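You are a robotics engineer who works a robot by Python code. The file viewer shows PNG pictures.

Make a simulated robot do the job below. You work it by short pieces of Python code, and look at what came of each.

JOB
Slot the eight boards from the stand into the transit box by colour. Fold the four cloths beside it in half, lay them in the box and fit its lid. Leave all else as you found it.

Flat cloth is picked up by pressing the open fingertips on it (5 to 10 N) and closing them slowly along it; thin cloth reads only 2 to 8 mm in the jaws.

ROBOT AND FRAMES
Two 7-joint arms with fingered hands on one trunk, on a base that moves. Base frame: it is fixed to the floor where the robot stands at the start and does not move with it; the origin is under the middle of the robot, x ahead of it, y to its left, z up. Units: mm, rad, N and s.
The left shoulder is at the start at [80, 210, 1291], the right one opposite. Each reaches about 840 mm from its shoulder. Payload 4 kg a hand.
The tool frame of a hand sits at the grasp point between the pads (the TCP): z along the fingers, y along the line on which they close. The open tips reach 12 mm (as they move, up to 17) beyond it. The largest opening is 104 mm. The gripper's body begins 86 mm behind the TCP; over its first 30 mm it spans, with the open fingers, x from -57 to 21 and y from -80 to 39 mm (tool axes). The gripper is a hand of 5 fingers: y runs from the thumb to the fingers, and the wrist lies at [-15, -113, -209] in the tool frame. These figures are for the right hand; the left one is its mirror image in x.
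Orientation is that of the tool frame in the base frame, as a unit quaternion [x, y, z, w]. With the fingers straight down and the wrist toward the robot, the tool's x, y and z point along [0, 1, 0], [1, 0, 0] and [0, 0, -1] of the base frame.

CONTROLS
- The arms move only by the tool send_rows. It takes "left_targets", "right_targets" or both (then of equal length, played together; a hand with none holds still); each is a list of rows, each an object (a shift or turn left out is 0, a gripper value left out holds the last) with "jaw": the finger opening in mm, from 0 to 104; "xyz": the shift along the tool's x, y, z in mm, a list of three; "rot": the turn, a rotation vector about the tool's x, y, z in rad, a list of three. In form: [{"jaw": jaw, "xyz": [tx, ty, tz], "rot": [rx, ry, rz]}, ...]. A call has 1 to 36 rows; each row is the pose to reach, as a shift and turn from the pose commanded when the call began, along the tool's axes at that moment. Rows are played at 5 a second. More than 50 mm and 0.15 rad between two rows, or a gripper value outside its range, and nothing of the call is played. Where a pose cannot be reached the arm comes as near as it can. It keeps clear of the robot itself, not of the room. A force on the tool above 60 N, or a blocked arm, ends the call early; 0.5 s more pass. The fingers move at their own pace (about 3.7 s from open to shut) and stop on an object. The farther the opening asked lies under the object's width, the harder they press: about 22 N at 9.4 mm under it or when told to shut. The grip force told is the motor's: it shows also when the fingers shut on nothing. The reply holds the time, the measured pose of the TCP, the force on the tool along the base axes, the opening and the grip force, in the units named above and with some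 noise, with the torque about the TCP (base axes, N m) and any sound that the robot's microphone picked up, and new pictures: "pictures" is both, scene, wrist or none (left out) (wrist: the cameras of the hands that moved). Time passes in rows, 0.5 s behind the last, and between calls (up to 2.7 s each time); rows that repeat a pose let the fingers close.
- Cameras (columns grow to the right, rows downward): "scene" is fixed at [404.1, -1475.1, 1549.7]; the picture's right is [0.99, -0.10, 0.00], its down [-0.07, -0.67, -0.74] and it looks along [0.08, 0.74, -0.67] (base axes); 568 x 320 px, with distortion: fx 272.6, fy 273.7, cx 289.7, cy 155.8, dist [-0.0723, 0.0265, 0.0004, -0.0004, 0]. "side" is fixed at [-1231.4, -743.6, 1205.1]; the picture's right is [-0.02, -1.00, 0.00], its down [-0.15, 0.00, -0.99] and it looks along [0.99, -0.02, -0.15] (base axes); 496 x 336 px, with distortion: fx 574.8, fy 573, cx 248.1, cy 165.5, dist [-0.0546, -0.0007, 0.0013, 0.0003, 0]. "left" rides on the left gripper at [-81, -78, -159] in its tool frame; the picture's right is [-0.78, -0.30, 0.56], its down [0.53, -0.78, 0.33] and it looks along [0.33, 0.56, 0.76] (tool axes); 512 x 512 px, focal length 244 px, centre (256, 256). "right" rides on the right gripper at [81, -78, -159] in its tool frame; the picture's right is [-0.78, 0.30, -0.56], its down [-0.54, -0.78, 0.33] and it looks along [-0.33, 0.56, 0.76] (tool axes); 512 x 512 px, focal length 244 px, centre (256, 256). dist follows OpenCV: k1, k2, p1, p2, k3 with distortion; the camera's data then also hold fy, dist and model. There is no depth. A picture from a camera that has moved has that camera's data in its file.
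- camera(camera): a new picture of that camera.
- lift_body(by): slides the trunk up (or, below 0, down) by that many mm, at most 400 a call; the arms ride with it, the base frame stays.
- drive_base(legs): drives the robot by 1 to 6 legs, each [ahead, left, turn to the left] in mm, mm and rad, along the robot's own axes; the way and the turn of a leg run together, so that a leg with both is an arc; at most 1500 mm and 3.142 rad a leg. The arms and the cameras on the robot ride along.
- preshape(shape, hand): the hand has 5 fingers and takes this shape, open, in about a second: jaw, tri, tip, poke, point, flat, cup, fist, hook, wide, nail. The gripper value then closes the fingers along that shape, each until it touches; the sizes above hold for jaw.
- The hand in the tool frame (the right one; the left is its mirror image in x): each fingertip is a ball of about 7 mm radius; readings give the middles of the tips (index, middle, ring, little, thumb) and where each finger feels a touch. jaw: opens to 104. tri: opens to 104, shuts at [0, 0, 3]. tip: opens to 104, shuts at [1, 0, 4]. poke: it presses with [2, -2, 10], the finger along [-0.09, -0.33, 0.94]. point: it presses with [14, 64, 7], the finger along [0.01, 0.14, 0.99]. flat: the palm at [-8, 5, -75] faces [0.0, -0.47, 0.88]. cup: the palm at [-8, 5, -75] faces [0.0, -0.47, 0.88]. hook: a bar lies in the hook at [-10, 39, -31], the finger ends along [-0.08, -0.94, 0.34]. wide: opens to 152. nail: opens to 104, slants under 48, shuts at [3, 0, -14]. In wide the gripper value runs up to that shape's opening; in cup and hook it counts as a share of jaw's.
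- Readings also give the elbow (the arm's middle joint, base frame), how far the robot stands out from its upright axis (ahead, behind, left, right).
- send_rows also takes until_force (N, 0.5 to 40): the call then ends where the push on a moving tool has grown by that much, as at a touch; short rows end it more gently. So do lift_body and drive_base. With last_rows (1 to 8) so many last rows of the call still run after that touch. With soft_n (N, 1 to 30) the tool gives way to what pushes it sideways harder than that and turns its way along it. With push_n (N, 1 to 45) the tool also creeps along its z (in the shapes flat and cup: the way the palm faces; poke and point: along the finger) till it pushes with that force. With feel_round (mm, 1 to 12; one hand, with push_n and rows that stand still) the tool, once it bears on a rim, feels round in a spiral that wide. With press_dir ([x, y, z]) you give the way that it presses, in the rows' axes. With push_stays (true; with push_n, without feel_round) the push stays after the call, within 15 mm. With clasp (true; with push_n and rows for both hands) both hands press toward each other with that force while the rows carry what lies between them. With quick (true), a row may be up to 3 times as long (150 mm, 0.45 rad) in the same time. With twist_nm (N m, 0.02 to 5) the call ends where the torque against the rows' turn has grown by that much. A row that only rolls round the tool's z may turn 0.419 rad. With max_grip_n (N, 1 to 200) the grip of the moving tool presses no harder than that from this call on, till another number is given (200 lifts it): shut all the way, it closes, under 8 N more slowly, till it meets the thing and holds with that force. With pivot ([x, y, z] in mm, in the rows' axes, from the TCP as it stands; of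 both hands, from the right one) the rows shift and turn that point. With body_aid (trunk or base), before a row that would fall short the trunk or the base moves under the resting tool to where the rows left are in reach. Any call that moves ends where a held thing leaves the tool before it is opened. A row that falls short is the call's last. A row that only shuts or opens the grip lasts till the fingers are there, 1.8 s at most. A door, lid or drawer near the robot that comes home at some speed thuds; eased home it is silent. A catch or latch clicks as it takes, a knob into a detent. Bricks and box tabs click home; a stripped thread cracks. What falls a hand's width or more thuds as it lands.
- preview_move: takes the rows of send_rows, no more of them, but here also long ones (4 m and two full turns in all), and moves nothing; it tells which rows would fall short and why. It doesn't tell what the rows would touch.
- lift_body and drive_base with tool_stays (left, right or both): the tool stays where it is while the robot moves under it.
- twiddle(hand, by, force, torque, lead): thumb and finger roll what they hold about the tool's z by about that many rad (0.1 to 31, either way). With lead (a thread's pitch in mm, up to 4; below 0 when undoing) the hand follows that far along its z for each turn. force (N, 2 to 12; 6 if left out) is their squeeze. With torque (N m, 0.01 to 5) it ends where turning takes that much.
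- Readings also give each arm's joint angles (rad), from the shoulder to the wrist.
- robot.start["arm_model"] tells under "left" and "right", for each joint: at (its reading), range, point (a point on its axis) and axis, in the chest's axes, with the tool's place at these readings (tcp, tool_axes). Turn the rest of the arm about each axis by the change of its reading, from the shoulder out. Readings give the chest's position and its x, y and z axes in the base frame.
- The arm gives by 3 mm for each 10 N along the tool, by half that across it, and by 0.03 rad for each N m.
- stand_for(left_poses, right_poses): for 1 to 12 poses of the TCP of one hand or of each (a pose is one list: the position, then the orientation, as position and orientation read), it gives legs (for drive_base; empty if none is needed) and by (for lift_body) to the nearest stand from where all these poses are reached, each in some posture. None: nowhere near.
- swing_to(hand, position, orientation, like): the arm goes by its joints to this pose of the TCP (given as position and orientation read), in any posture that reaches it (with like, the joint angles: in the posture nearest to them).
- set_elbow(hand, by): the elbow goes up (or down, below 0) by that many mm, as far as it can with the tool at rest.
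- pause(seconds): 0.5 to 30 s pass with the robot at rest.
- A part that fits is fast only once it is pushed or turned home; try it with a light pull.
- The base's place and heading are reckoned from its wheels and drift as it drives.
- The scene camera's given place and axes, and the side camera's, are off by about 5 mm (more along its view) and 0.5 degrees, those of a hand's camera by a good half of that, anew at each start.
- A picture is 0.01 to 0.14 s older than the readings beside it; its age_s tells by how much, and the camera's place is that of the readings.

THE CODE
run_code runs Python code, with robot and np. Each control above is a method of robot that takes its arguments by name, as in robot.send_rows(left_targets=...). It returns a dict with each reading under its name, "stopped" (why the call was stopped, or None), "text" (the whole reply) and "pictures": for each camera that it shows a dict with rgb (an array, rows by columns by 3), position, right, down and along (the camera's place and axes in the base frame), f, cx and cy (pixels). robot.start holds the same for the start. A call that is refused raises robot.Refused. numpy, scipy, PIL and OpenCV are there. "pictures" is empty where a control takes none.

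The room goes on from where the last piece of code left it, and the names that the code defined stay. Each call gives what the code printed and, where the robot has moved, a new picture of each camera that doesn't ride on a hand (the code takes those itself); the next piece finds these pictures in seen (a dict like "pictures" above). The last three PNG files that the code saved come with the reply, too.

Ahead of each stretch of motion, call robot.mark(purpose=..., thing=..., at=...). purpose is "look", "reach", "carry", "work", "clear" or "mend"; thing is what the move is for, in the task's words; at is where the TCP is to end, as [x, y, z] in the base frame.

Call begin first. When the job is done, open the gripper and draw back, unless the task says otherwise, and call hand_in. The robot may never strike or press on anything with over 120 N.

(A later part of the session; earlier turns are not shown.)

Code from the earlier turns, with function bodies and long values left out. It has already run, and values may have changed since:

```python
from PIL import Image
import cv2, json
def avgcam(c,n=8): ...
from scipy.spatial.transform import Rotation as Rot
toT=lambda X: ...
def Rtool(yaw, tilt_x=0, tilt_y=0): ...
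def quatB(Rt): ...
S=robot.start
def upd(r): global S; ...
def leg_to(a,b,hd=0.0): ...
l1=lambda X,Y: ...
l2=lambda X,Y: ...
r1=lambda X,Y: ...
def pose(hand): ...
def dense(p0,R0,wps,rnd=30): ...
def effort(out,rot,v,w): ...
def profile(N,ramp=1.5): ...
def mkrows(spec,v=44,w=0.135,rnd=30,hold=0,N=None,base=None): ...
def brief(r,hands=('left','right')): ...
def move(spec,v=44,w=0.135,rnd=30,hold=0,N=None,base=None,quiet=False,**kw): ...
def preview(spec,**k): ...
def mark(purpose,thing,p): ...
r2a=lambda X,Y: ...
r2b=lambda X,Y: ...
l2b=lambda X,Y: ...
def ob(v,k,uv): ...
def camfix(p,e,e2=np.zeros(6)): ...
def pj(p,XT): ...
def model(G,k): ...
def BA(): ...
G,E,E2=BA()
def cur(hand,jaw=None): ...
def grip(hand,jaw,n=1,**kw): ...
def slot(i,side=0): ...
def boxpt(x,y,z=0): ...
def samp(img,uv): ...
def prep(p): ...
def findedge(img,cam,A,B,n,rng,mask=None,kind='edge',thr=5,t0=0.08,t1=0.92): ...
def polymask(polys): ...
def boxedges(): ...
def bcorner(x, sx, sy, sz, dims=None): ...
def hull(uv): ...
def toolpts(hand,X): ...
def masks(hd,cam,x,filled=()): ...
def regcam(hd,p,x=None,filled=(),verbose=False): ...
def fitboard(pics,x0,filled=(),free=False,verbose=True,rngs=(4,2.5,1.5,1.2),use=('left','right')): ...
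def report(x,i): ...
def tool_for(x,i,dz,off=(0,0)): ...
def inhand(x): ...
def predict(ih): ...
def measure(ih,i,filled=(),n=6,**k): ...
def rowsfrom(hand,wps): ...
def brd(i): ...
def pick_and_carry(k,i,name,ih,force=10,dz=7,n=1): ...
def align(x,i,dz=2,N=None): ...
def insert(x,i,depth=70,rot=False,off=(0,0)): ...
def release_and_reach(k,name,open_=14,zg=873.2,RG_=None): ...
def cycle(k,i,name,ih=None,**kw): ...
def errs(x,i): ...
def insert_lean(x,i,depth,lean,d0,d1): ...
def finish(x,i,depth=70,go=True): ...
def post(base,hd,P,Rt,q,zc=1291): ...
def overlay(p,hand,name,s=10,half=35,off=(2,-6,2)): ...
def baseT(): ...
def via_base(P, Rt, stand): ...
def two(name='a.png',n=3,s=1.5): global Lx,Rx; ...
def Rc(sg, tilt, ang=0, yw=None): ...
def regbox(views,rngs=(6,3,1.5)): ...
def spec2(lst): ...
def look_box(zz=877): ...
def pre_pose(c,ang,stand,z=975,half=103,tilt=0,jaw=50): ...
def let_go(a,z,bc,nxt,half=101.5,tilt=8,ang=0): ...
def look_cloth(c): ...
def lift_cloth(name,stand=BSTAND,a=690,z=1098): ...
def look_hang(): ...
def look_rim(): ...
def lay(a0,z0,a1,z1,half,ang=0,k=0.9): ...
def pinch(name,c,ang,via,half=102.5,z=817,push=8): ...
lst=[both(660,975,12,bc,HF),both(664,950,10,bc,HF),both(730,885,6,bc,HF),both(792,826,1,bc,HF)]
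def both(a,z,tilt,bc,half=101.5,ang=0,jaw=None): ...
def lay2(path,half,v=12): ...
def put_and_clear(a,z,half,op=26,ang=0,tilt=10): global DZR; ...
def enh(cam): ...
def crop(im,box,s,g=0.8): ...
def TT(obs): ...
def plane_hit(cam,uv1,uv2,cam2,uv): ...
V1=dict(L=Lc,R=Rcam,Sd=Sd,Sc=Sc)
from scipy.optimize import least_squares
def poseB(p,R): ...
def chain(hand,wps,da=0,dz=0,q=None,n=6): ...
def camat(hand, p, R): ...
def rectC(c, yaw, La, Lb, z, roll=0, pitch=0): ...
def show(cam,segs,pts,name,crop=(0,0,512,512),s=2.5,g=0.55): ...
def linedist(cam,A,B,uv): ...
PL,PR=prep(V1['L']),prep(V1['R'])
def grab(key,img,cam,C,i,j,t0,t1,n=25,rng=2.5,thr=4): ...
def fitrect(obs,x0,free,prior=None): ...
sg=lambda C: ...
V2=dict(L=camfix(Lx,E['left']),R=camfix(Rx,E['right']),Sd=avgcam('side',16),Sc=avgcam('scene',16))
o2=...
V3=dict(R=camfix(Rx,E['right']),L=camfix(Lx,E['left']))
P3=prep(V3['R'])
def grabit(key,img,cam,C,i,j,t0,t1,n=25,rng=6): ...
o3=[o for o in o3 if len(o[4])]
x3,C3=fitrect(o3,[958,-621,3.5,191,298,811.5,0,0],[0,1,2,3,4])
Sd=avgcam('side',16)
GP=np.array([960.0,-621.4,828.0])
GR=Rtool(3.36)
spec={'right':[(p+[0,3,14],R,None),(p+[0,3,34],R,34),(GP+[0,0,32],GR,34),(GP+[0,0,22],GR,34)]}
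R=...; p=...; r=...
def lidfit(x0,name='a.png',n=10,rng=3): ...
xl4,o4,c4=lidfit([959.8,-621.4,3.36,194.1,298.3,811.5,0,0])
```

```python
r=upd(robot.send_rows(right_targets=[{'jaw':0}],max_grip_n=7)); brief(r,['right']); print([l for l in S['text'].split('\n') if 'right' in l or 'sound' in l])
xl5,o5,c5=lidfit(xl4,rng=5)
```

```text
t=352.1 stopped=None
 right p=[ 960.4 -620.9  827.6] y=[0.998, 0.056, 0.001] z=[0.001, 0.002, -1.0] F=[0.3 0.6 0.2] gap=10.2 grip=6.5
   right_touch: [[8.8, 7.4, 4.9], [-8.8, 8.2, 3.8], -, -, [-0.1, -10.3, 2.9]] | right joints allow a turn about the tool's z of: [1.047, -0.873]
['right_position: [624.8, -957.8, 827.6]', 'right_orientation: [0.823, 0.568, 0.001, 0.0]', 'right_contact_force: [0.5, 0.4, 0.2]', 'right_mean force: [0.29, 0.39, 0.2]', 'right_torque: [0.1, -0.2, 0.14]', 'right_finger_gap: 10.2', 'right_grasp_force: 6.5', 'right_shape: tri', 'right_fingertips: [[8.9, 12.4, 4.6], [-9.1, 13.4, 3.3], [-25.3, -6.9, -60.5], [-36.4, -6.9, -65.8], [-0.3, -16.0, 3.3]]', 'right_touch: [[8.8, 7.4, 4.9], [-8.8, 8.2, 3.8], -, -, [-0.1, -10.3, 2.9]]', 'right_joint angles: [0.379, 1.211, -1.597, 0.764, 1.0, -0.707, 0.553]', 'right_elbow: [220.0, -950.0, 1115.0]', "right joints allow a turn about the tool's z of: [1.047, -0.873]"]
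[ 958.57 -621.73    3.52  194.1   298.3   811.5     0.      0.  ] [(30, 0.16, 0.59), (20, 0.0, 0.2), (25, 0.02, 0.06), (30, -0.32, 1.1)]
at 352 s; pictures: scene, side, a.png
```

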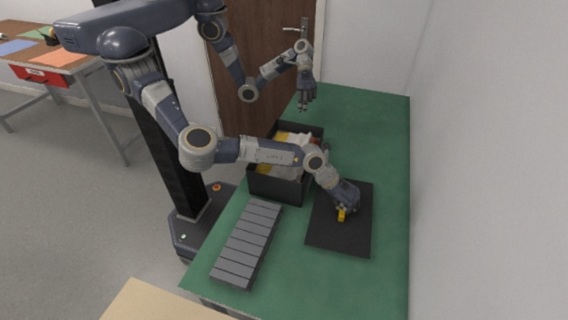

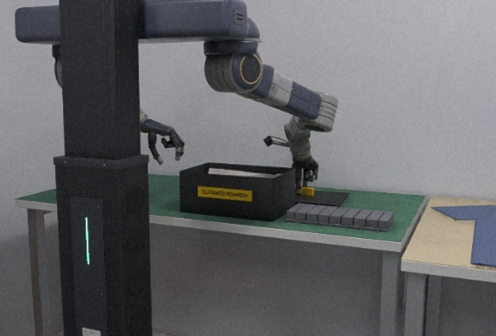

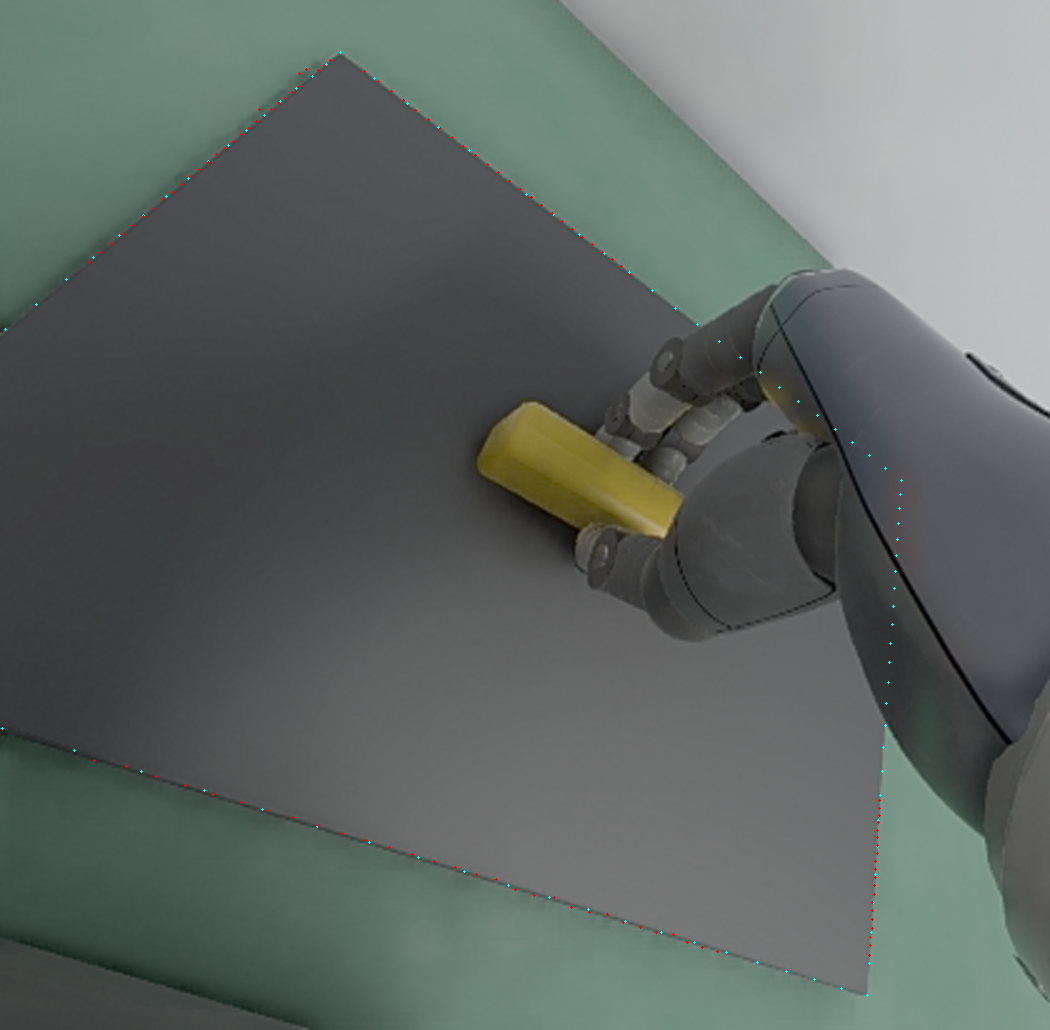

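```python
p,R=pose('right'); GP0,GR0=p.copy(),R.copy()
def lid_in_hand(x):
    p,R=pose('right'); Rl=Rot.from_euler('zxy',[x[2],x[6],x[7]],degrees=True).as_matrix(); return R.T@(np.array([x[0],x[1],x[5]])-p),R.T@Rl
IH=lid_in_hand(xl5); print(IH[0],np.degrees(Rot.from_matrix(Rtool(0)@IH[1]).as_rotvec()))
def lid_pred(IH):
    p,R=pose('right'); c=p+R@IH[0]; e=Rot.from_matrix(R@IH[1]).as_euler('zxy',degrees=True); return [c[0],c[1],e[0],194.1,298.3,c[2],e[1],e[2]]
mark('carry','lid',(959,-615,975))
r=move({'right':[(p+[0,0,40],R),(p+[-1,6,148],R)]},v=22,rnd=[10,0]); print(S['right_fingertips'],[l for l in S['text'].split('\n') if 'sound' in l or 'touch' in l or 'mean' in l])
x=lid_pred(IH); print(np.round(x,2))
xl6,o6,c6=lidfit(x,rng=5); fitrect(o6,xl6,[0,1,2,5,6,7]);
```

```text
[-0.79 -1.85 16.1 ] [-0.09  0.07  0.3 ]
t=354.2 stopped=None
 right p=[ 959.6 -614.7  975.3] y=[0.998, 0.056, 0.001] z=[0.001, 0.002, -1.0] F=[-0.1 -0.1 -4.6] gap=9.7 grip=7.2
   right_touch: [[7.4, 7.1, 5.2], [-7.5, 8.4, 4.0], -, -, [-0.2, -11.4, 4.1]] | right joints allow a turn about the tool's z of: [1.222, -1.047]
[[8.9, 12.4, 4.6], [-8.2, 13.1, 3.6], [-25.5, -3.7, -65.4], [-37.1, -5.3, -70.0], [-0.8, -16.0, 4.0]] ['right_touch: [[7.4, 7.1, 5.2], [-7.5, 8.4, 4.0], -, -, [-0.2, -11.4, 4.1]]']
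[ 957.82 -615.61    3.52  194.1   298.3   959.2     0.      0.  ]
[ 957.51 -614.56    4.87  194.1   298.3   959.2     0.      0.  ] [(27, -0.02, 0.54), (20, -0.89, 0.19), (25, -0.05, 0.09), (30, 0.18, 0.34)]
[ 957.42 -615.14    5.09  194.1   298.3   958.84    0.37   -0.21] [(27, -0.07, 0.5), (20, -0.0, 0.2), (25, 0.0, 0.05), (30, -0.0, 0.07)]
at 354 s; pictures: scene, side, a.png
```

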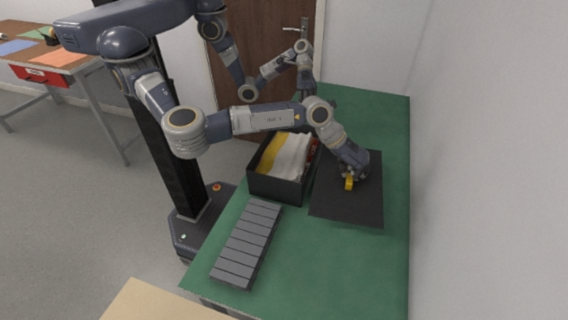

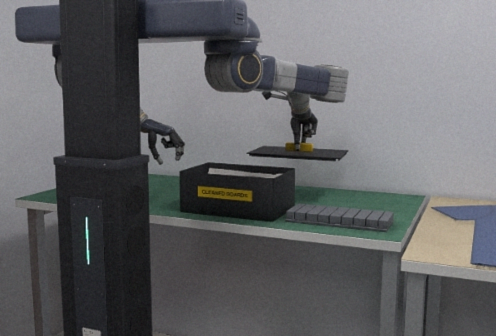

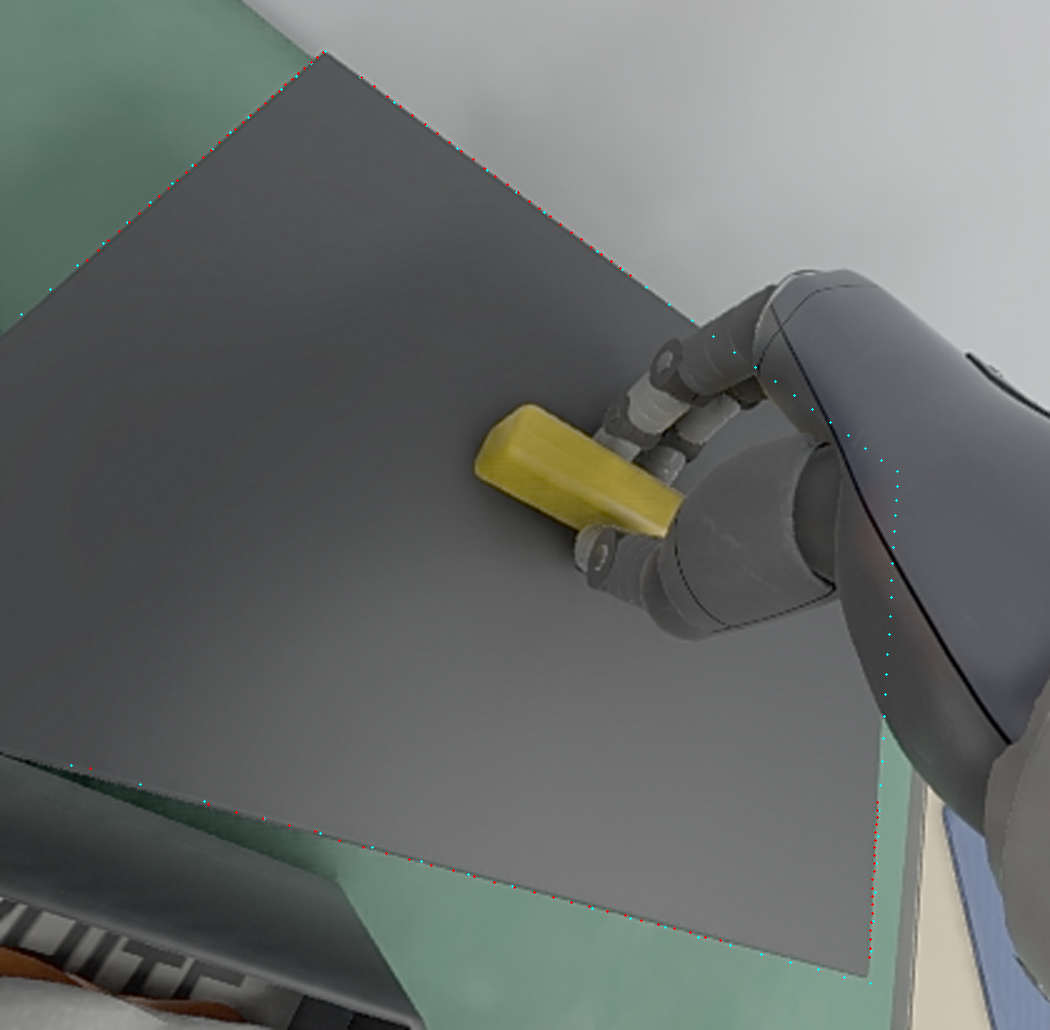

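```python
V4=dict(L=camfix(avgcam('left',14),E['left']),Sd=avgcam('side',16),Sc=avgcam('scene',16)); P4=prep(V4['L'])
ZT=802.0
def boxsegs(x):
    a,b,yaw,La,Lb,z,t=x
    O=rectC((a,b),yaw,La,Lb,z); I=rectC((a,b),yaw,La-2*t,Lb-2*t,z); Bt=rectC((a,b),yaw,La,Lb,ZT)
    return {'oN':(O[0],O[1]),'oR':(O[1],O[2]),'oF':(O[3],O[2]),'oL':(O[0],O[3]),'iN':(I[0],I[1]),'iL':(I[0],I[3]),'bL':(Bt[0],Bt[3]),'bN':(Bt[0],Bt[1]),'bR':(Bt[1],Bt[2])}
def G1(img,cam,seg,t0,t1,n=25,rng=3,thr=4):
    return np.array([x[1] for x in findedge(img,cam,seg[0],seg[1],n,rng,None,'edge',thr,t0,t1)]).reshape(-1,2)
x0=np.array([729.3,-495.5,-0.3,193.5,297.5,925.5,3.]); sgm=boxsegs(x0)
spec_=[('V1L',PL,V1['L'],'oF',0.04,0.23),('V1L',PL,V1['L'],'oL',0.25,0.76),('V1R',PR,V1['R'],'oF',0.08,0.36),('V1R',PR,V1['R'],'oR',0.56,0.76),('V1R',PR,V1['R'],'oR',0.25,0.52),
('V4',P4,V4['L'],'oR',0.45,0.95),('V4',P4,V4['L'],'oF',0.45,0.93),('V4',P4,V4['L'],'iN',0.04,0.45),('V4',P4,V4['L'],'iL',0.06,0.65),('V4',P4,V4['L'],'bL',0.08,0.92),('V4',P4,V4['L'],'bN',0.06,0.9)]
OB=[(v,cam,k,G1(img,cam,sgm[k],t0,t1,25,3.5)) for v,img,cam,k,t0,t1 in spec_]
def fitbox(OB,x0,sig=(1.0,0.004)):
    vs=sorted(set(o[0] for o in OB))
    def f(v,split=False):
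        sm=boxsegs(v[:7]); out=[]
        for name,cam,k,uv in OB:
            e=v[7+6*vs.index(name):13+6*vs.index(name)]; c=camfix(cam,e)
            out.append(linedist(c,*sm[k],uv)*(1 if split else 0.5))
        if split: return out
        pr=v[7:].reshape(-1,6)/np.array([sig[0]]*3+[sig[1]]*3)*0.3
        return np.r_[np.concatenate(out),pr.ravel(),(v[3]-194.1)*0.15,(v[4]-298.3)*0.15]
    s=least_squares(f,np.r_[x0,np.zeros(6*len(vs))],loss='soft_l1',f_scale=0.2,x_scale='jac')
    print(s.x[:7].round(2)); ee={n:s.x[7+6*i:13+6*i] for i,n in enumerate(vs)}
    for n in vs: print(n,ee[n][:3].round(2),np.degrees(ee[n][3:]).round(2))
    print([(o[0],o[2],len(d),round(d.mean(),2),round(d.std(),2)) for o,d in zip(OB,f(s.x,True)) if len(d)]); return s.x[:7],ee
XB,EE=fitbox(OB,x0)
sm=boxsegs(XB)
show(camfix(V4['L'],EE['V4']),list(sm.values()),np.vstack([o[3] for o in OB if o[0]=='V4']),'a.png',(220,50,420,320),4)
Image.fromarray(np.hstack([show(camfix(V1['L'],EE['V1L']),list(sm.values()),np.vstack([o[3] for o in OB if o[0]=='V1L']),None,(230,240,380,512),4),show(camfix(V1['R'],EE['V1R']),list(sm.values()),np.vstack([o[3] for o in OB if o[0]=='V1R']),None,(140,240,290,512),4)])).save('b.png')
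```

```text
[ 730.82 -496.76   -0.13  195.37  301.95  922.9     3.13]
V1L [-0.03 -0.01  0.  ] [-0.   -0.07 -0.01]
V1R [-0.28 -0.01  0.  ] [-0.01 -0.19 -0.04]
V4 [ 0.01 -0.12  0.2 ] [0.04 0.09 0.08]
[('V1L', 'oF', 25, np.float64(-0.0), np.float64(0.09)), ('V1L', 'oL', 25, np.float64(0.09), np.float64(0.78)), ('V1R', 'oF', 25, np.float64(0.0), np.float64(0.1)), ('V1R', 'oR', 25, np.float64(-0.57), np.float64(0.78)), ('V1R', 'oR', 25, np.float64(0.12), np.float64(0.13)), ('V4', 'oR', 25, np.float64(0.01), np.float64(0.08)), ('V4', 'oF', 25, np.float64(0.0), np.float64(0.19)), ('V4', 'iN', 25, np.float64(0.21), np.float64(0.8)), ('V4', 'iL', 25, np.float64(0.37), np.float64(1.28)), ('V4', 'bL', 19, np.float64(-0.22), np.float64(0.84)), ('V4', 'bN', 12, np.float64(-0.83), np.float64(1.76))]
at 354 s; pictures: a.png, b.png
```

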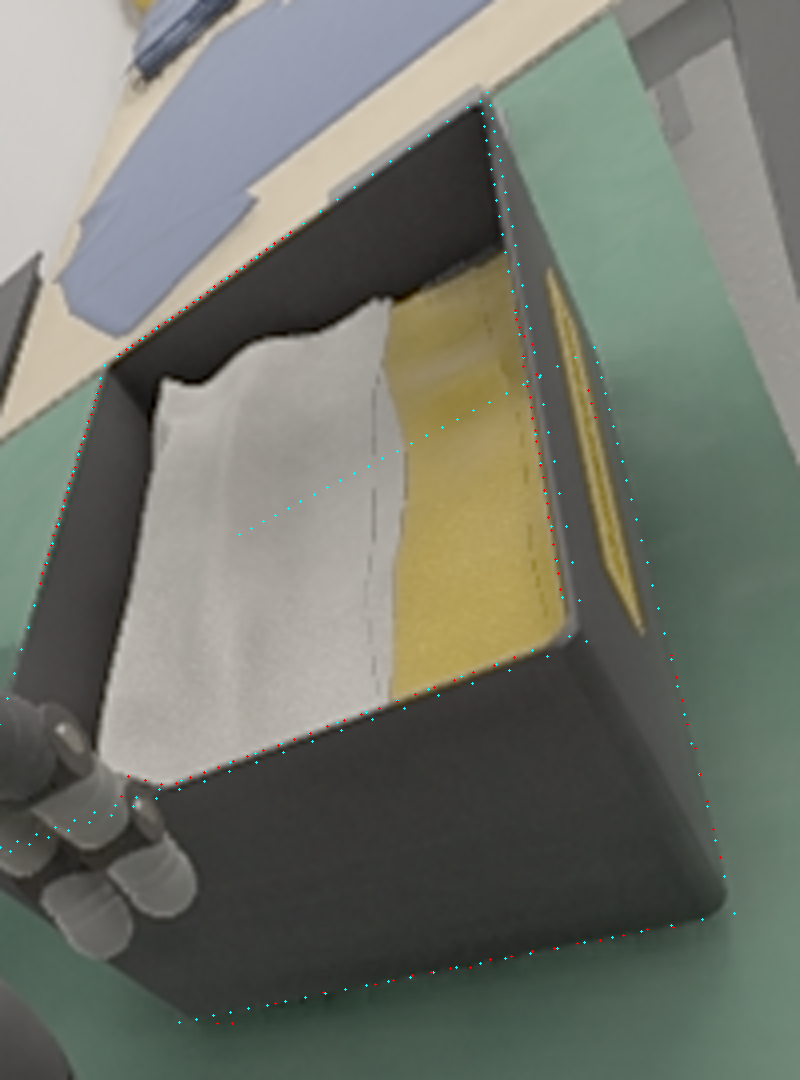

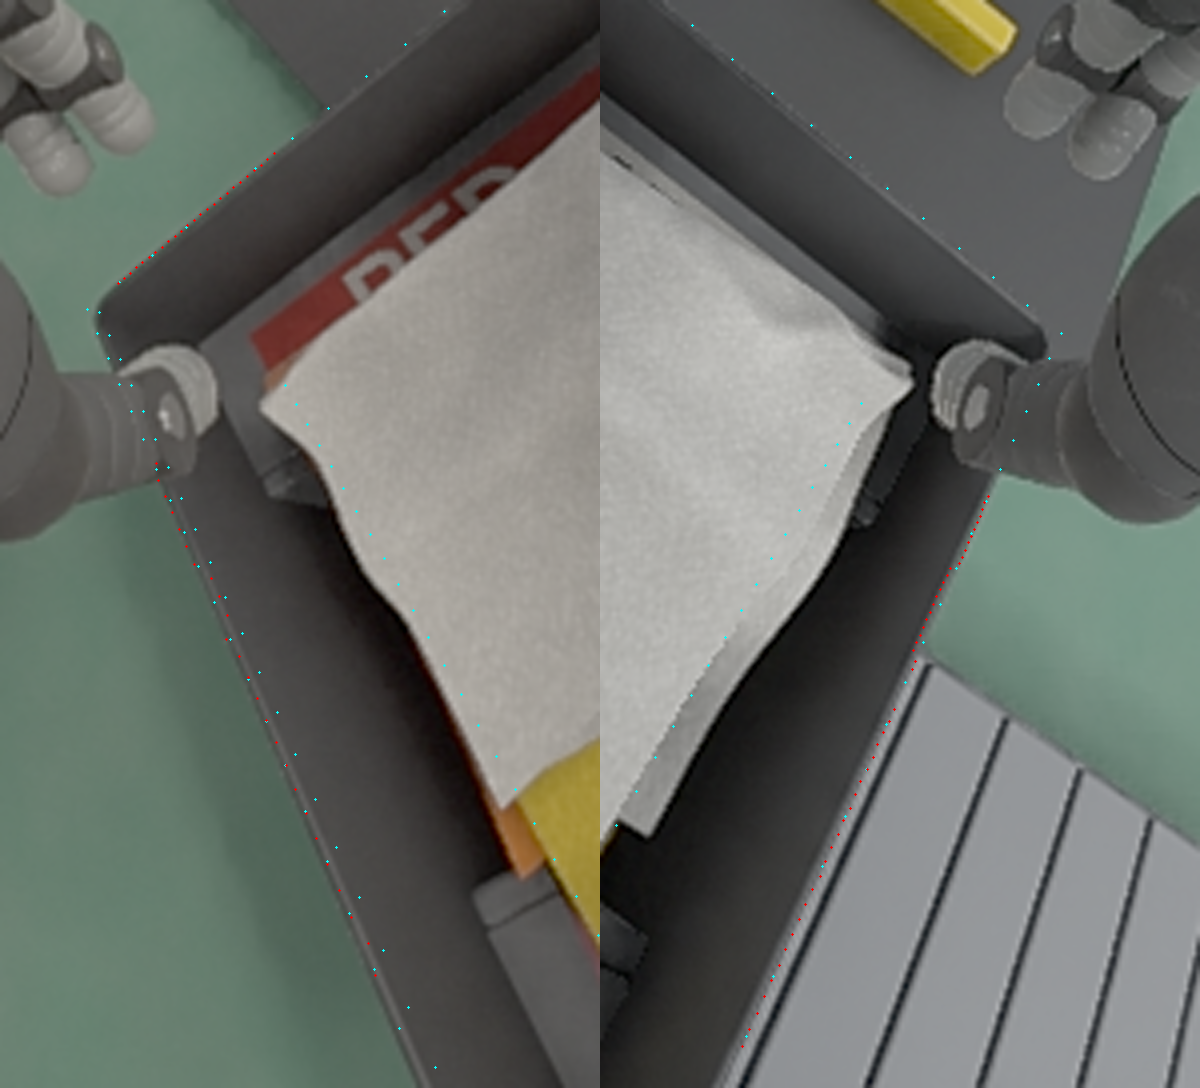

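```python
import matplotlib; matplotlib.use('Agg'); import matplotlib.pyplot as plt
def profile_edge(img,cam,A,B,nrm,t0,t1,rng=9,n=40):
    s=np.arange(-rng,rng+.01,0.1); out=[]
    for t in np.linspace(t0,t1,n):
        out.append(samp(img,pj(cam,A+(B-A)*t+s[:,None]*np.array(nrm))))
    return s,np.mean(out,0)
x=np.array([730,-496,-0.2,194,299,924,3.]); sm=boxsegs(x)
lst=[('V1L oF',PL,V1['L'],'oF',(1,0,0),0.05,0.22),('V1R oF',PR,V1['R'],'oF',(1,0,0),0.08,0.36),('V1R oF r',PR,V1['R'],'oF',(1,0,0),0.7,0.92),('V1L oL n',PL,V1['L'],'oL',(0,1,0),0.25,0.45),('V1L oL f',PL,V1['L'],'oL',(0,1,0),0.55,0.75),('V1R oR f',PR,V1['R'],'oR',(0,-1,0),0.6,0.75),('V1R oR n',PR,V1['R'],'oR',(0,-1,0),0.25,0.45),
('V4 oN l',P4,V4['L'],'oN',(-1,0,0),0.04,0.15),('V4 oN m',P4,V4['L'],'oN',(-1,0,0),0.3,0.45),('V4 oL',P4,V4['L'],'oL',(0,1,0),0.08,0.25),('V4 oL f',P4,V4['L'],'oL',(0,1,0),0.4,0.62),('V4 oF',P4,V4['L'],'oF',(1,0,0),0.5,0.9)]
fig,ax=plt.subplots(3,4,figsize=(16,10))
for a_,(nm,img,cam,k,nr,t0,t1) in zip(ax.ravel(),lst):
    s,pr=profile_edge(img,cam,*sm[k],nr,t0,t1,12)
    for c_,col in enumerate('rgb'): a_.plot(s,pr[:,c_],col)
    a_.set_title(nm); a_.grid(); a_.set_xticks(range(-12,13,2))
plt.tight_layout(); plt.savefig('a.png',dpi=90); plt.close()
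```

```text
Traceback (most recent call last):
  File "code112", line 1, in <module>
    import matplotlib; matplotlib.use('Agg'); import matplotlib.pyplot as plt
    ^^^^^^^^^^^^^^^^^
ModuleNotFoundError: No module named 'matplotlib'
at 354 s; pictures: none, as the robot has not moved
```

```python
def profile_edge(img,cam,A,B,nrm,t0,t1,rng=9,n=40):
    s=np.arange(-rng,rng+.01,0.1); out=[]
    for t in np.linspace(t0,t1,n):
        out.append(samp(img,pj(cam,A+(B-A)*t+s[:,None]*np.array(nrm))))
    return s,np.mean(out,0)
def plotp(items,name,cols=4,W=390,H=290):
    rows=int(np.ceil(len(items)/cols)); im=np.full((rows*H,cols*W,3),255,np.uint8)
    for i,(nm,s,pr) in enumerate(items):
        ox,oy=(i%cols)*W,(i//cols)*H; X=lambda v:ox+10+(v-s[0])/(s[-1]-s[0])*(W-20); lo,hi=pr.min(),pr.max(); Y=lambda v:oy+H-25-(v-lo)/(hi-lo)*(H-50)
        for g in range(int(np.ceil(s[0]/2))*2,int(s[-1])+1,2):
            cv2.line(im,(int(X(g)),oy+20),(int(X(g)),oy+H-22),(120,120,120) if g==0 else (220,220,220),1); cv2.putText(im,str(g),(int(X(g))-8,oy+H-8),0,0.35,(0,0,0),1)
        for c_,col in enumerate([(220,0,0),(0,160,0),(0,0,220)]):
            cv2.polylines(im,[np.stack([X(s),Y(pr[:,c_])],1).round().astype(np.int32)],False,col,1,cv2.LINE_AA)
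        cv2.putText(im,nm,(ox+12,oy+14),0,0.5,(0,0,0),1)
    Image.fromarray(im).save(name)
x=np.array([730,-496,-0.2,194,299,924,3.]); sm=boxsegs(x)
lst=[('V1L oF',PL,V1['L'],'oF',(1,0,0),0.05,0.22),('V1R oF',PR,V1['R'],'oF',(1,0,0),0.08,0.36),('V1R oF r',PR,V1['R'],'oF',(1,0,0),0.7,0.92),('V1L oL n',PL,V1['L'],'oL',(0,1,0),0.25,0.45),('V1L oL f',PL,V1['L'],'oL',(0,1,0),0.55,0.75),('V1R oR f',PR,V1['R'],'oR',(0,-1,0),0.6,0.75),('V1R oR n',PR,V1['R'],'oR',(0,-1,0),0.25,0.45),
('V4 oN l',P4,V4['L'],'oN',(-1,0,0),0.04,0.15),('V4 oN m',P4,V4['L'],'oN',(-1,0,0),0.3,0.45),('V4 oL',P4,V4['L'],'oL',(0,1,0),0.08,0.25),('V4 oL f',P4,V4['L'],'oL',(0,1,0),0.4,0.62),('V4 oF',P4,V4['L'],'oF',(1,0,0),0.5,0.9)]
plotp([(nm,*profile_edge(img,cam,*sm[k],nr,t0,t1,12)) for nm,img,cam,k,nr,t0,t1 in lst],'a.png')
```

```text
at 354 s; pictures: a.png
```

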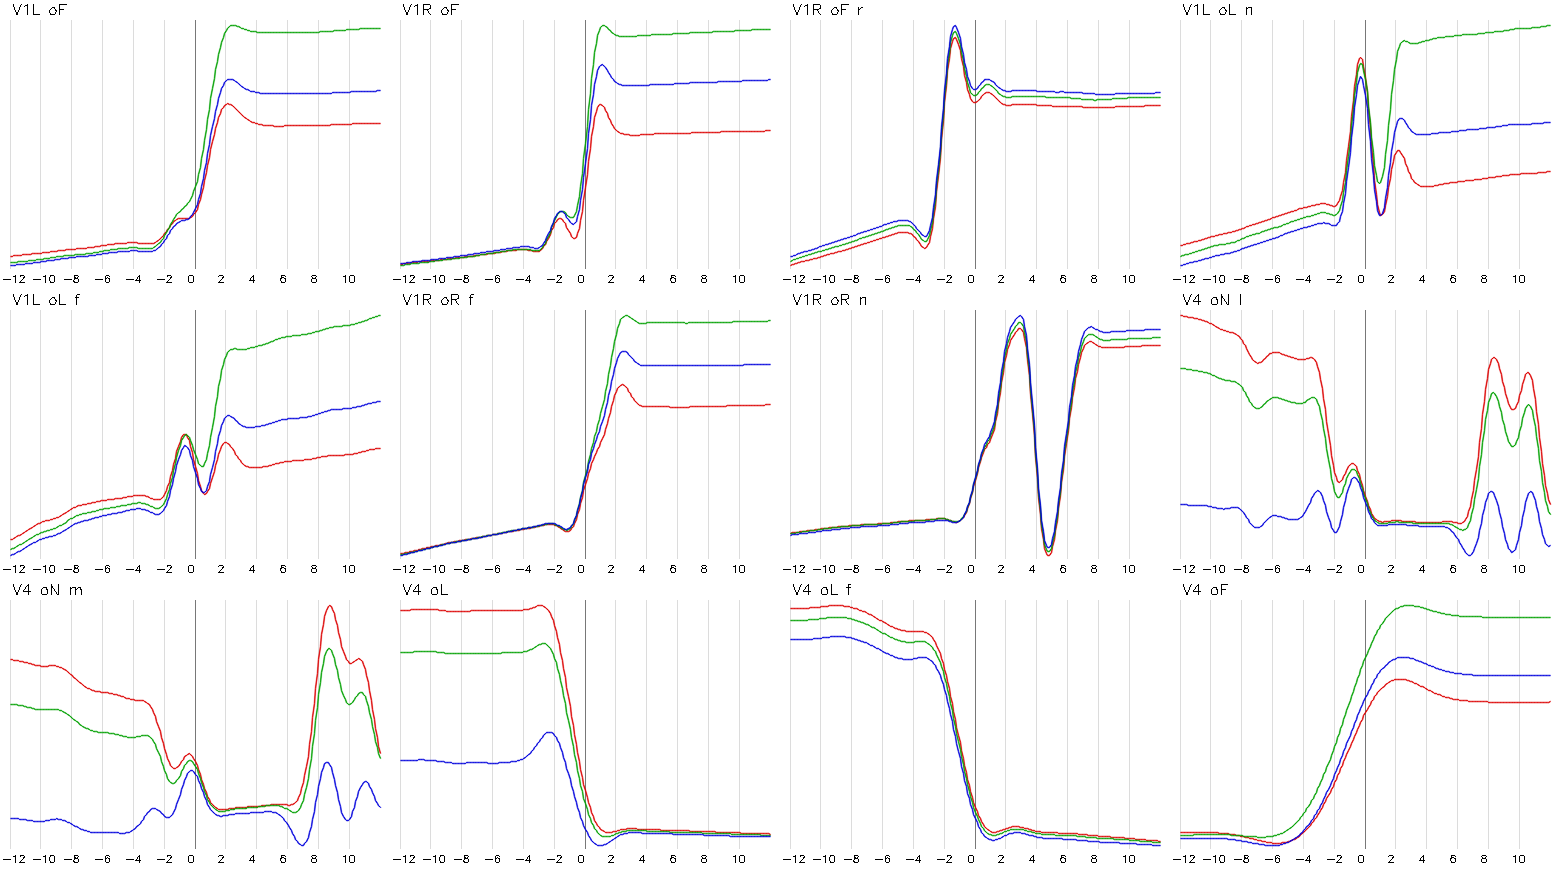

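```python
xl6b,_=fitrect(o6,xl6,[0,1,2,5,6,7]); IH=lid_in_hand(xl6b)
XB=np.array([730.1,-496.0,-0.2,195,302,924,2.5])
def tcp_for(c,yaw,z,IH,roll=0,pitch=0):
    Rl=Rot.from_euler('zxy',[yaw,roll,pitch],degrees=True).as_matrix(); R=Rl@IH[1].T; return np.array([c[0],c[1],z])-R@IH[0],R
hv=tcp_for(XB[:2],XB[2],941,IH); print(hv[0])
spec={'right':[(hv[0]+[0,0,18],hv[1]),hv]}
t=robot.preview_move(**mkrows(spec,v=24,rnd=[14,0]))['text']; print(t.split('\n')[0])
mark('carry','lid',hv[0])
r=move(spec,v=24,rnd=[14,0]); print(S['right_fingertips'],[l for l in S['text'].split('\n') if 'sound' in l or 'touch' in l or 'mean' in l])
x=lid_pred(IH); print(np.round(x,2))
xl7,o7,c7=lidfit(x,name='b.png',rng=4); xl7b,_=fitrect(o7,xl7,[0,1,2,5,6,7])
V5=dict(L=camfix(avgcam('left',14),E['left']),Sd=avgcam('side',16),Sc=avgcam('scene',16)); P5=prep(V5['L'])
show(V5['L'],[],[],'a.png',(220,30,420,320),4)
Image.fromarray(crop(V5['Sd']['rgb'],(172,140,304,225),11,0.7)).save('c.png')
```

```text
[ 957.42 -615.14    5.09  194.1   298.3   958.84    0.37   -0.21] [(27, -0.07, 0.5), (20, -0.0, 0.2), (25, 0.0, 0.05), (30, -0.0, 0.07)]
[ 732.37 -495.71  957.45]
every row is in reach
t=357.2 stopped=None
 right p=[ 731.4 -495.6  957.6] y=[1.0, -0.03, -0.003] z=[-0.003, -0.005, -1.0] F=[-0.9 -0.3 -2.4] gap=9.5 grip=7.0
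   right_touch: [[8.7, 6.7, 4.5], [-7.8, 8.9, 4.1], -, -, [0.0, -11.6, 3.5]] | right joints allow a turn about the tool's z of: [1.92, -3.84]
[[8.9, 12.4, 4.6], [-8.2, 13.1, 3.6], [-25.5, -3.7, -65.4], [-37.1, -5.3, -70.0], [-0.8, -16.0, 4.0]] ['right_touch: [[8.7, 6.7, 4.5], [-7.8, 8.9, 4.1], -, -, [0.0, -11.6, 3.5]]']
[ 729.16 -495.96    0.13  194.1   298.3   941.15   -0.03    0.02]
[ 729.12 -497.13    0.22  194.1   298.3   941.15   -0.03    0.02] [(30, -0.04, 0.24), (20, 1.34, 1.0), (25, 0.12, 0.13), (30, -0.08, 0.1)]
[ 729.17 -496.73    0.16  194.1   298.3   941.52   -0.47    0.02] [(30, -0.0, 0.1), (20, 0.21, 1.01), (25, 0.02, 0.06), (30, -0.0, 0.05)]
at 357 s; pictures: scene, side, b.png, a.png, c.png
```

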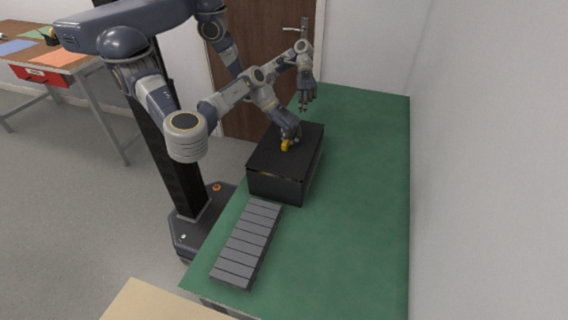

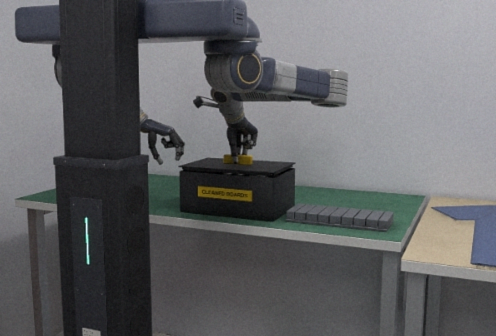

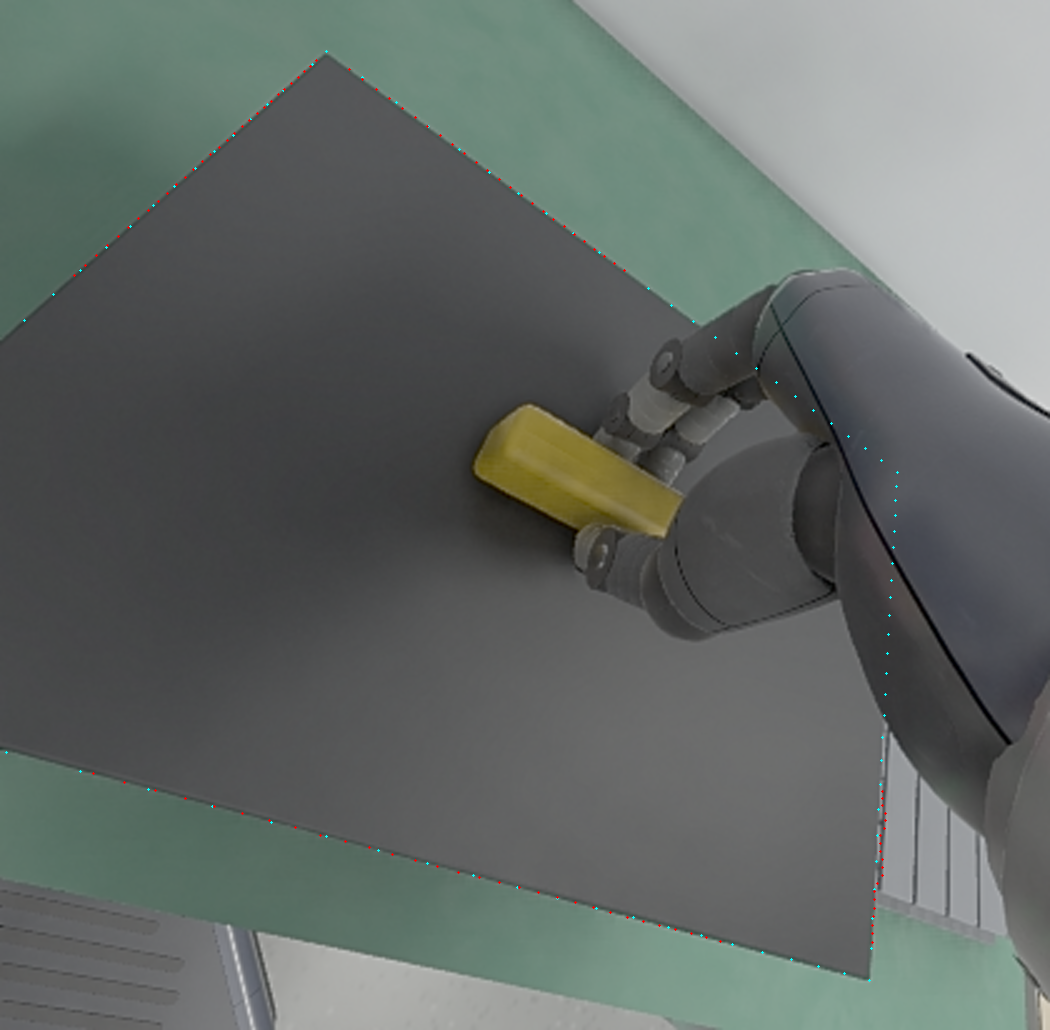

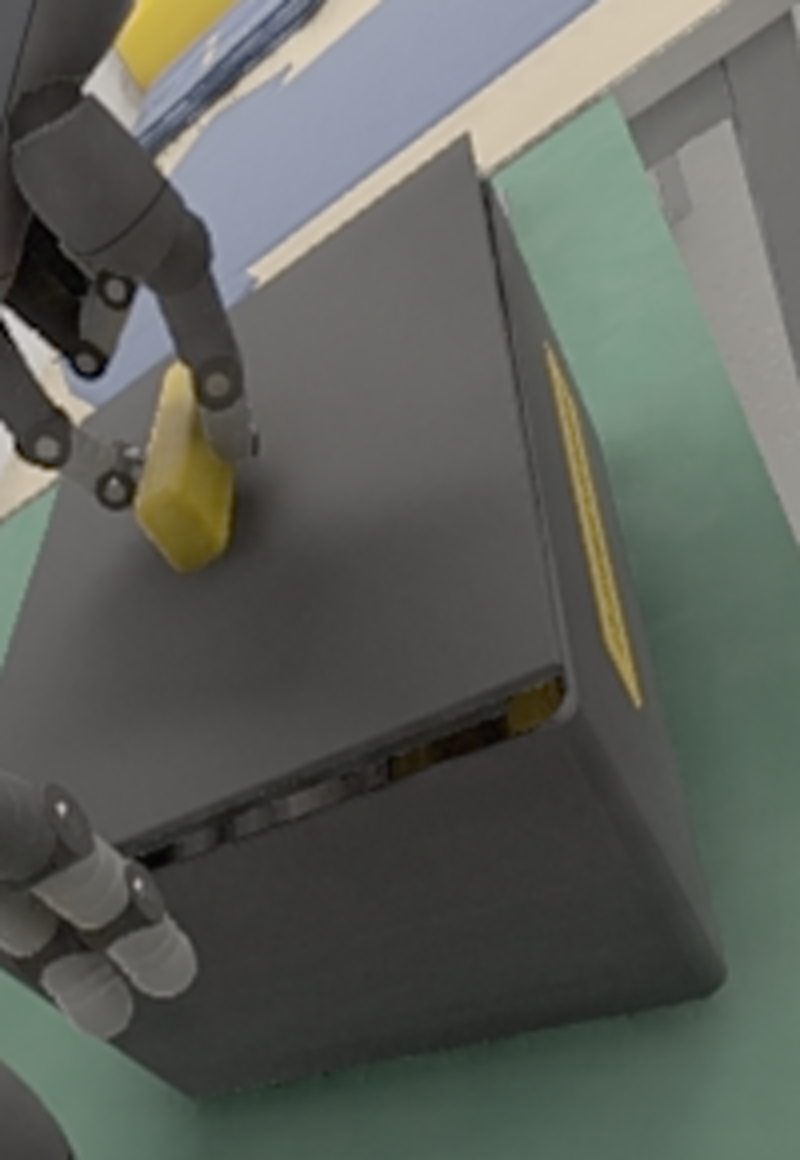

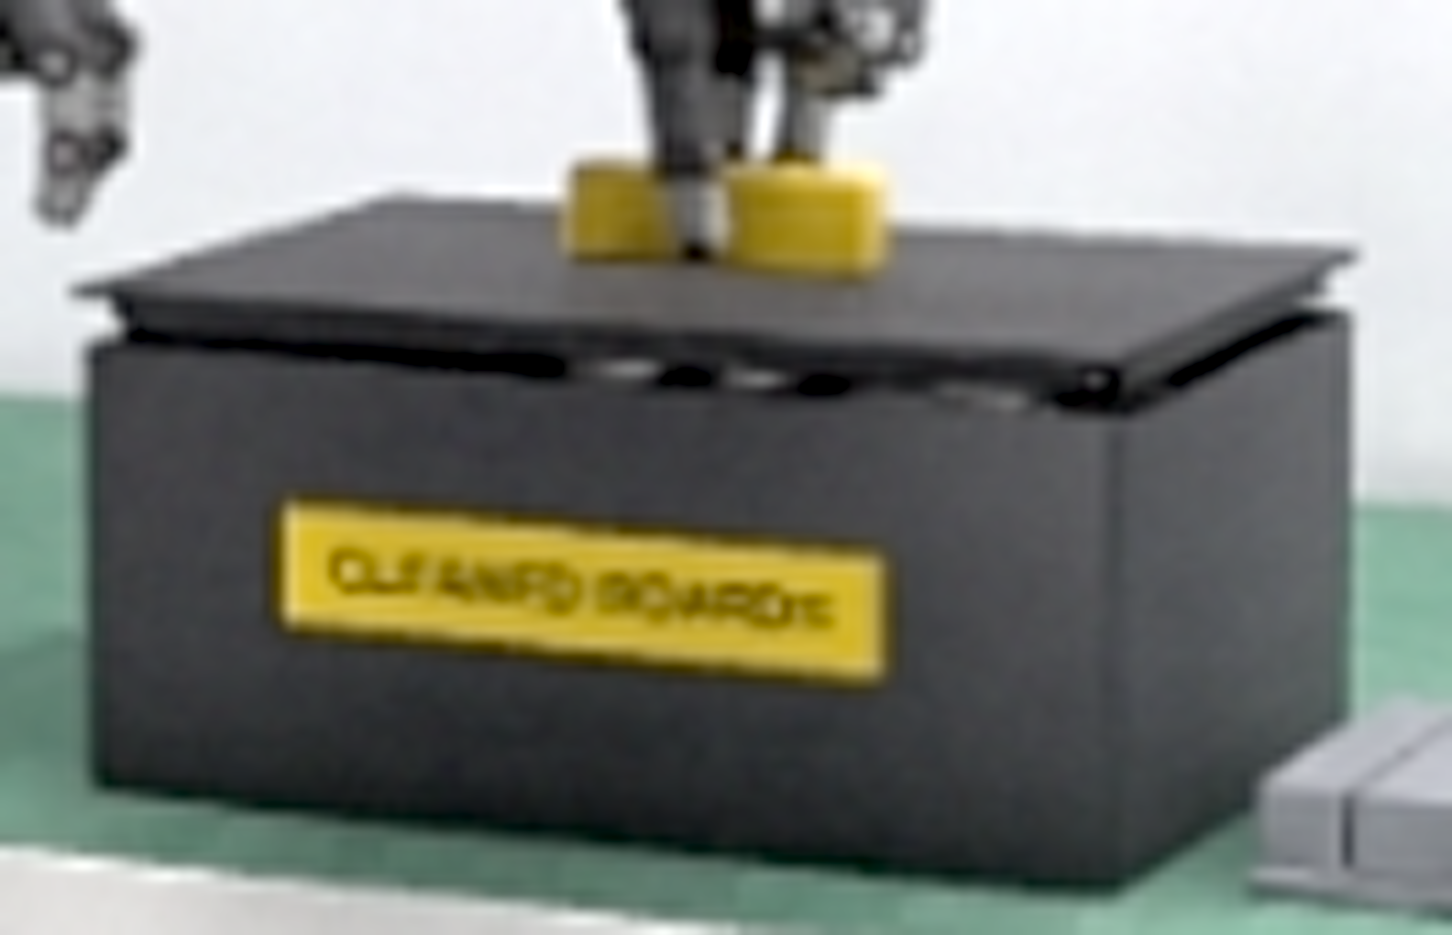

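```python
xl=[729.15,-496.2,0.15,195,299.5,941.2,0,0]; C=rectC(xl[:2],*xl[2:]); sm=boxsegs(np.array([730,-496,-0.2,194,299,924,3.]))
cam=V5['L']
it=[('lid N l',*profile_edge(P5,cam,C[0],C[1],(-1,0,0),0.03,0.15,12)),('lid N m',*profile_edge(P5,cam,C[0],C[1],(-1,0,0),0.3,0.45,12)),('lid N r',*profile_edge(P5,cam,C[0],C[1],(-1,0,0),0.87,0.98,12)),
('lid L n',*profile_edge(P5,cam,C[0],C[3],(0,1,0),0.05,0.25,14)),('lid L f',*profile_edge(P5,cam,C[0],C[3],(0,1,0),0.4,0.62,14)),('lid F',*profile_edge(P5,cam,C[3],C[2],(1,0,0),0.45,0.8,12)),('lid R n',*profile_edge(P5,cam,C[1],C[2],(0,-1,0),0.05,0.45,16)),
('box N l',*profile_edge(P5,cam,*sm['oN'],(-1,0,0),0.04,0.15,12)),('box N m',*profile_edge(P5,cam,*sm['oN'],(-1,0,0),0.3,0.45,12)),('box L',*profile_edge(P5,cam,*sm['oL'],(0,1,0),0.04,0.13,12)),('box L f',*profile_edge(P5,cam,*sm['oL'],(0,1,0),0.4,0.55,12))]
plotp(it,'a.png')
show(cam,sg(C)+[sm['oN'],sm['oL']],[],'b.png',(230,50,390,260),6)
Image.fromarray(crop(V5['Sc']['rgb'],(238,112,334,212),11,0.6)).save('c.png')
```

```text
at 357 s; pictures: a.png, b.png, c.png
```

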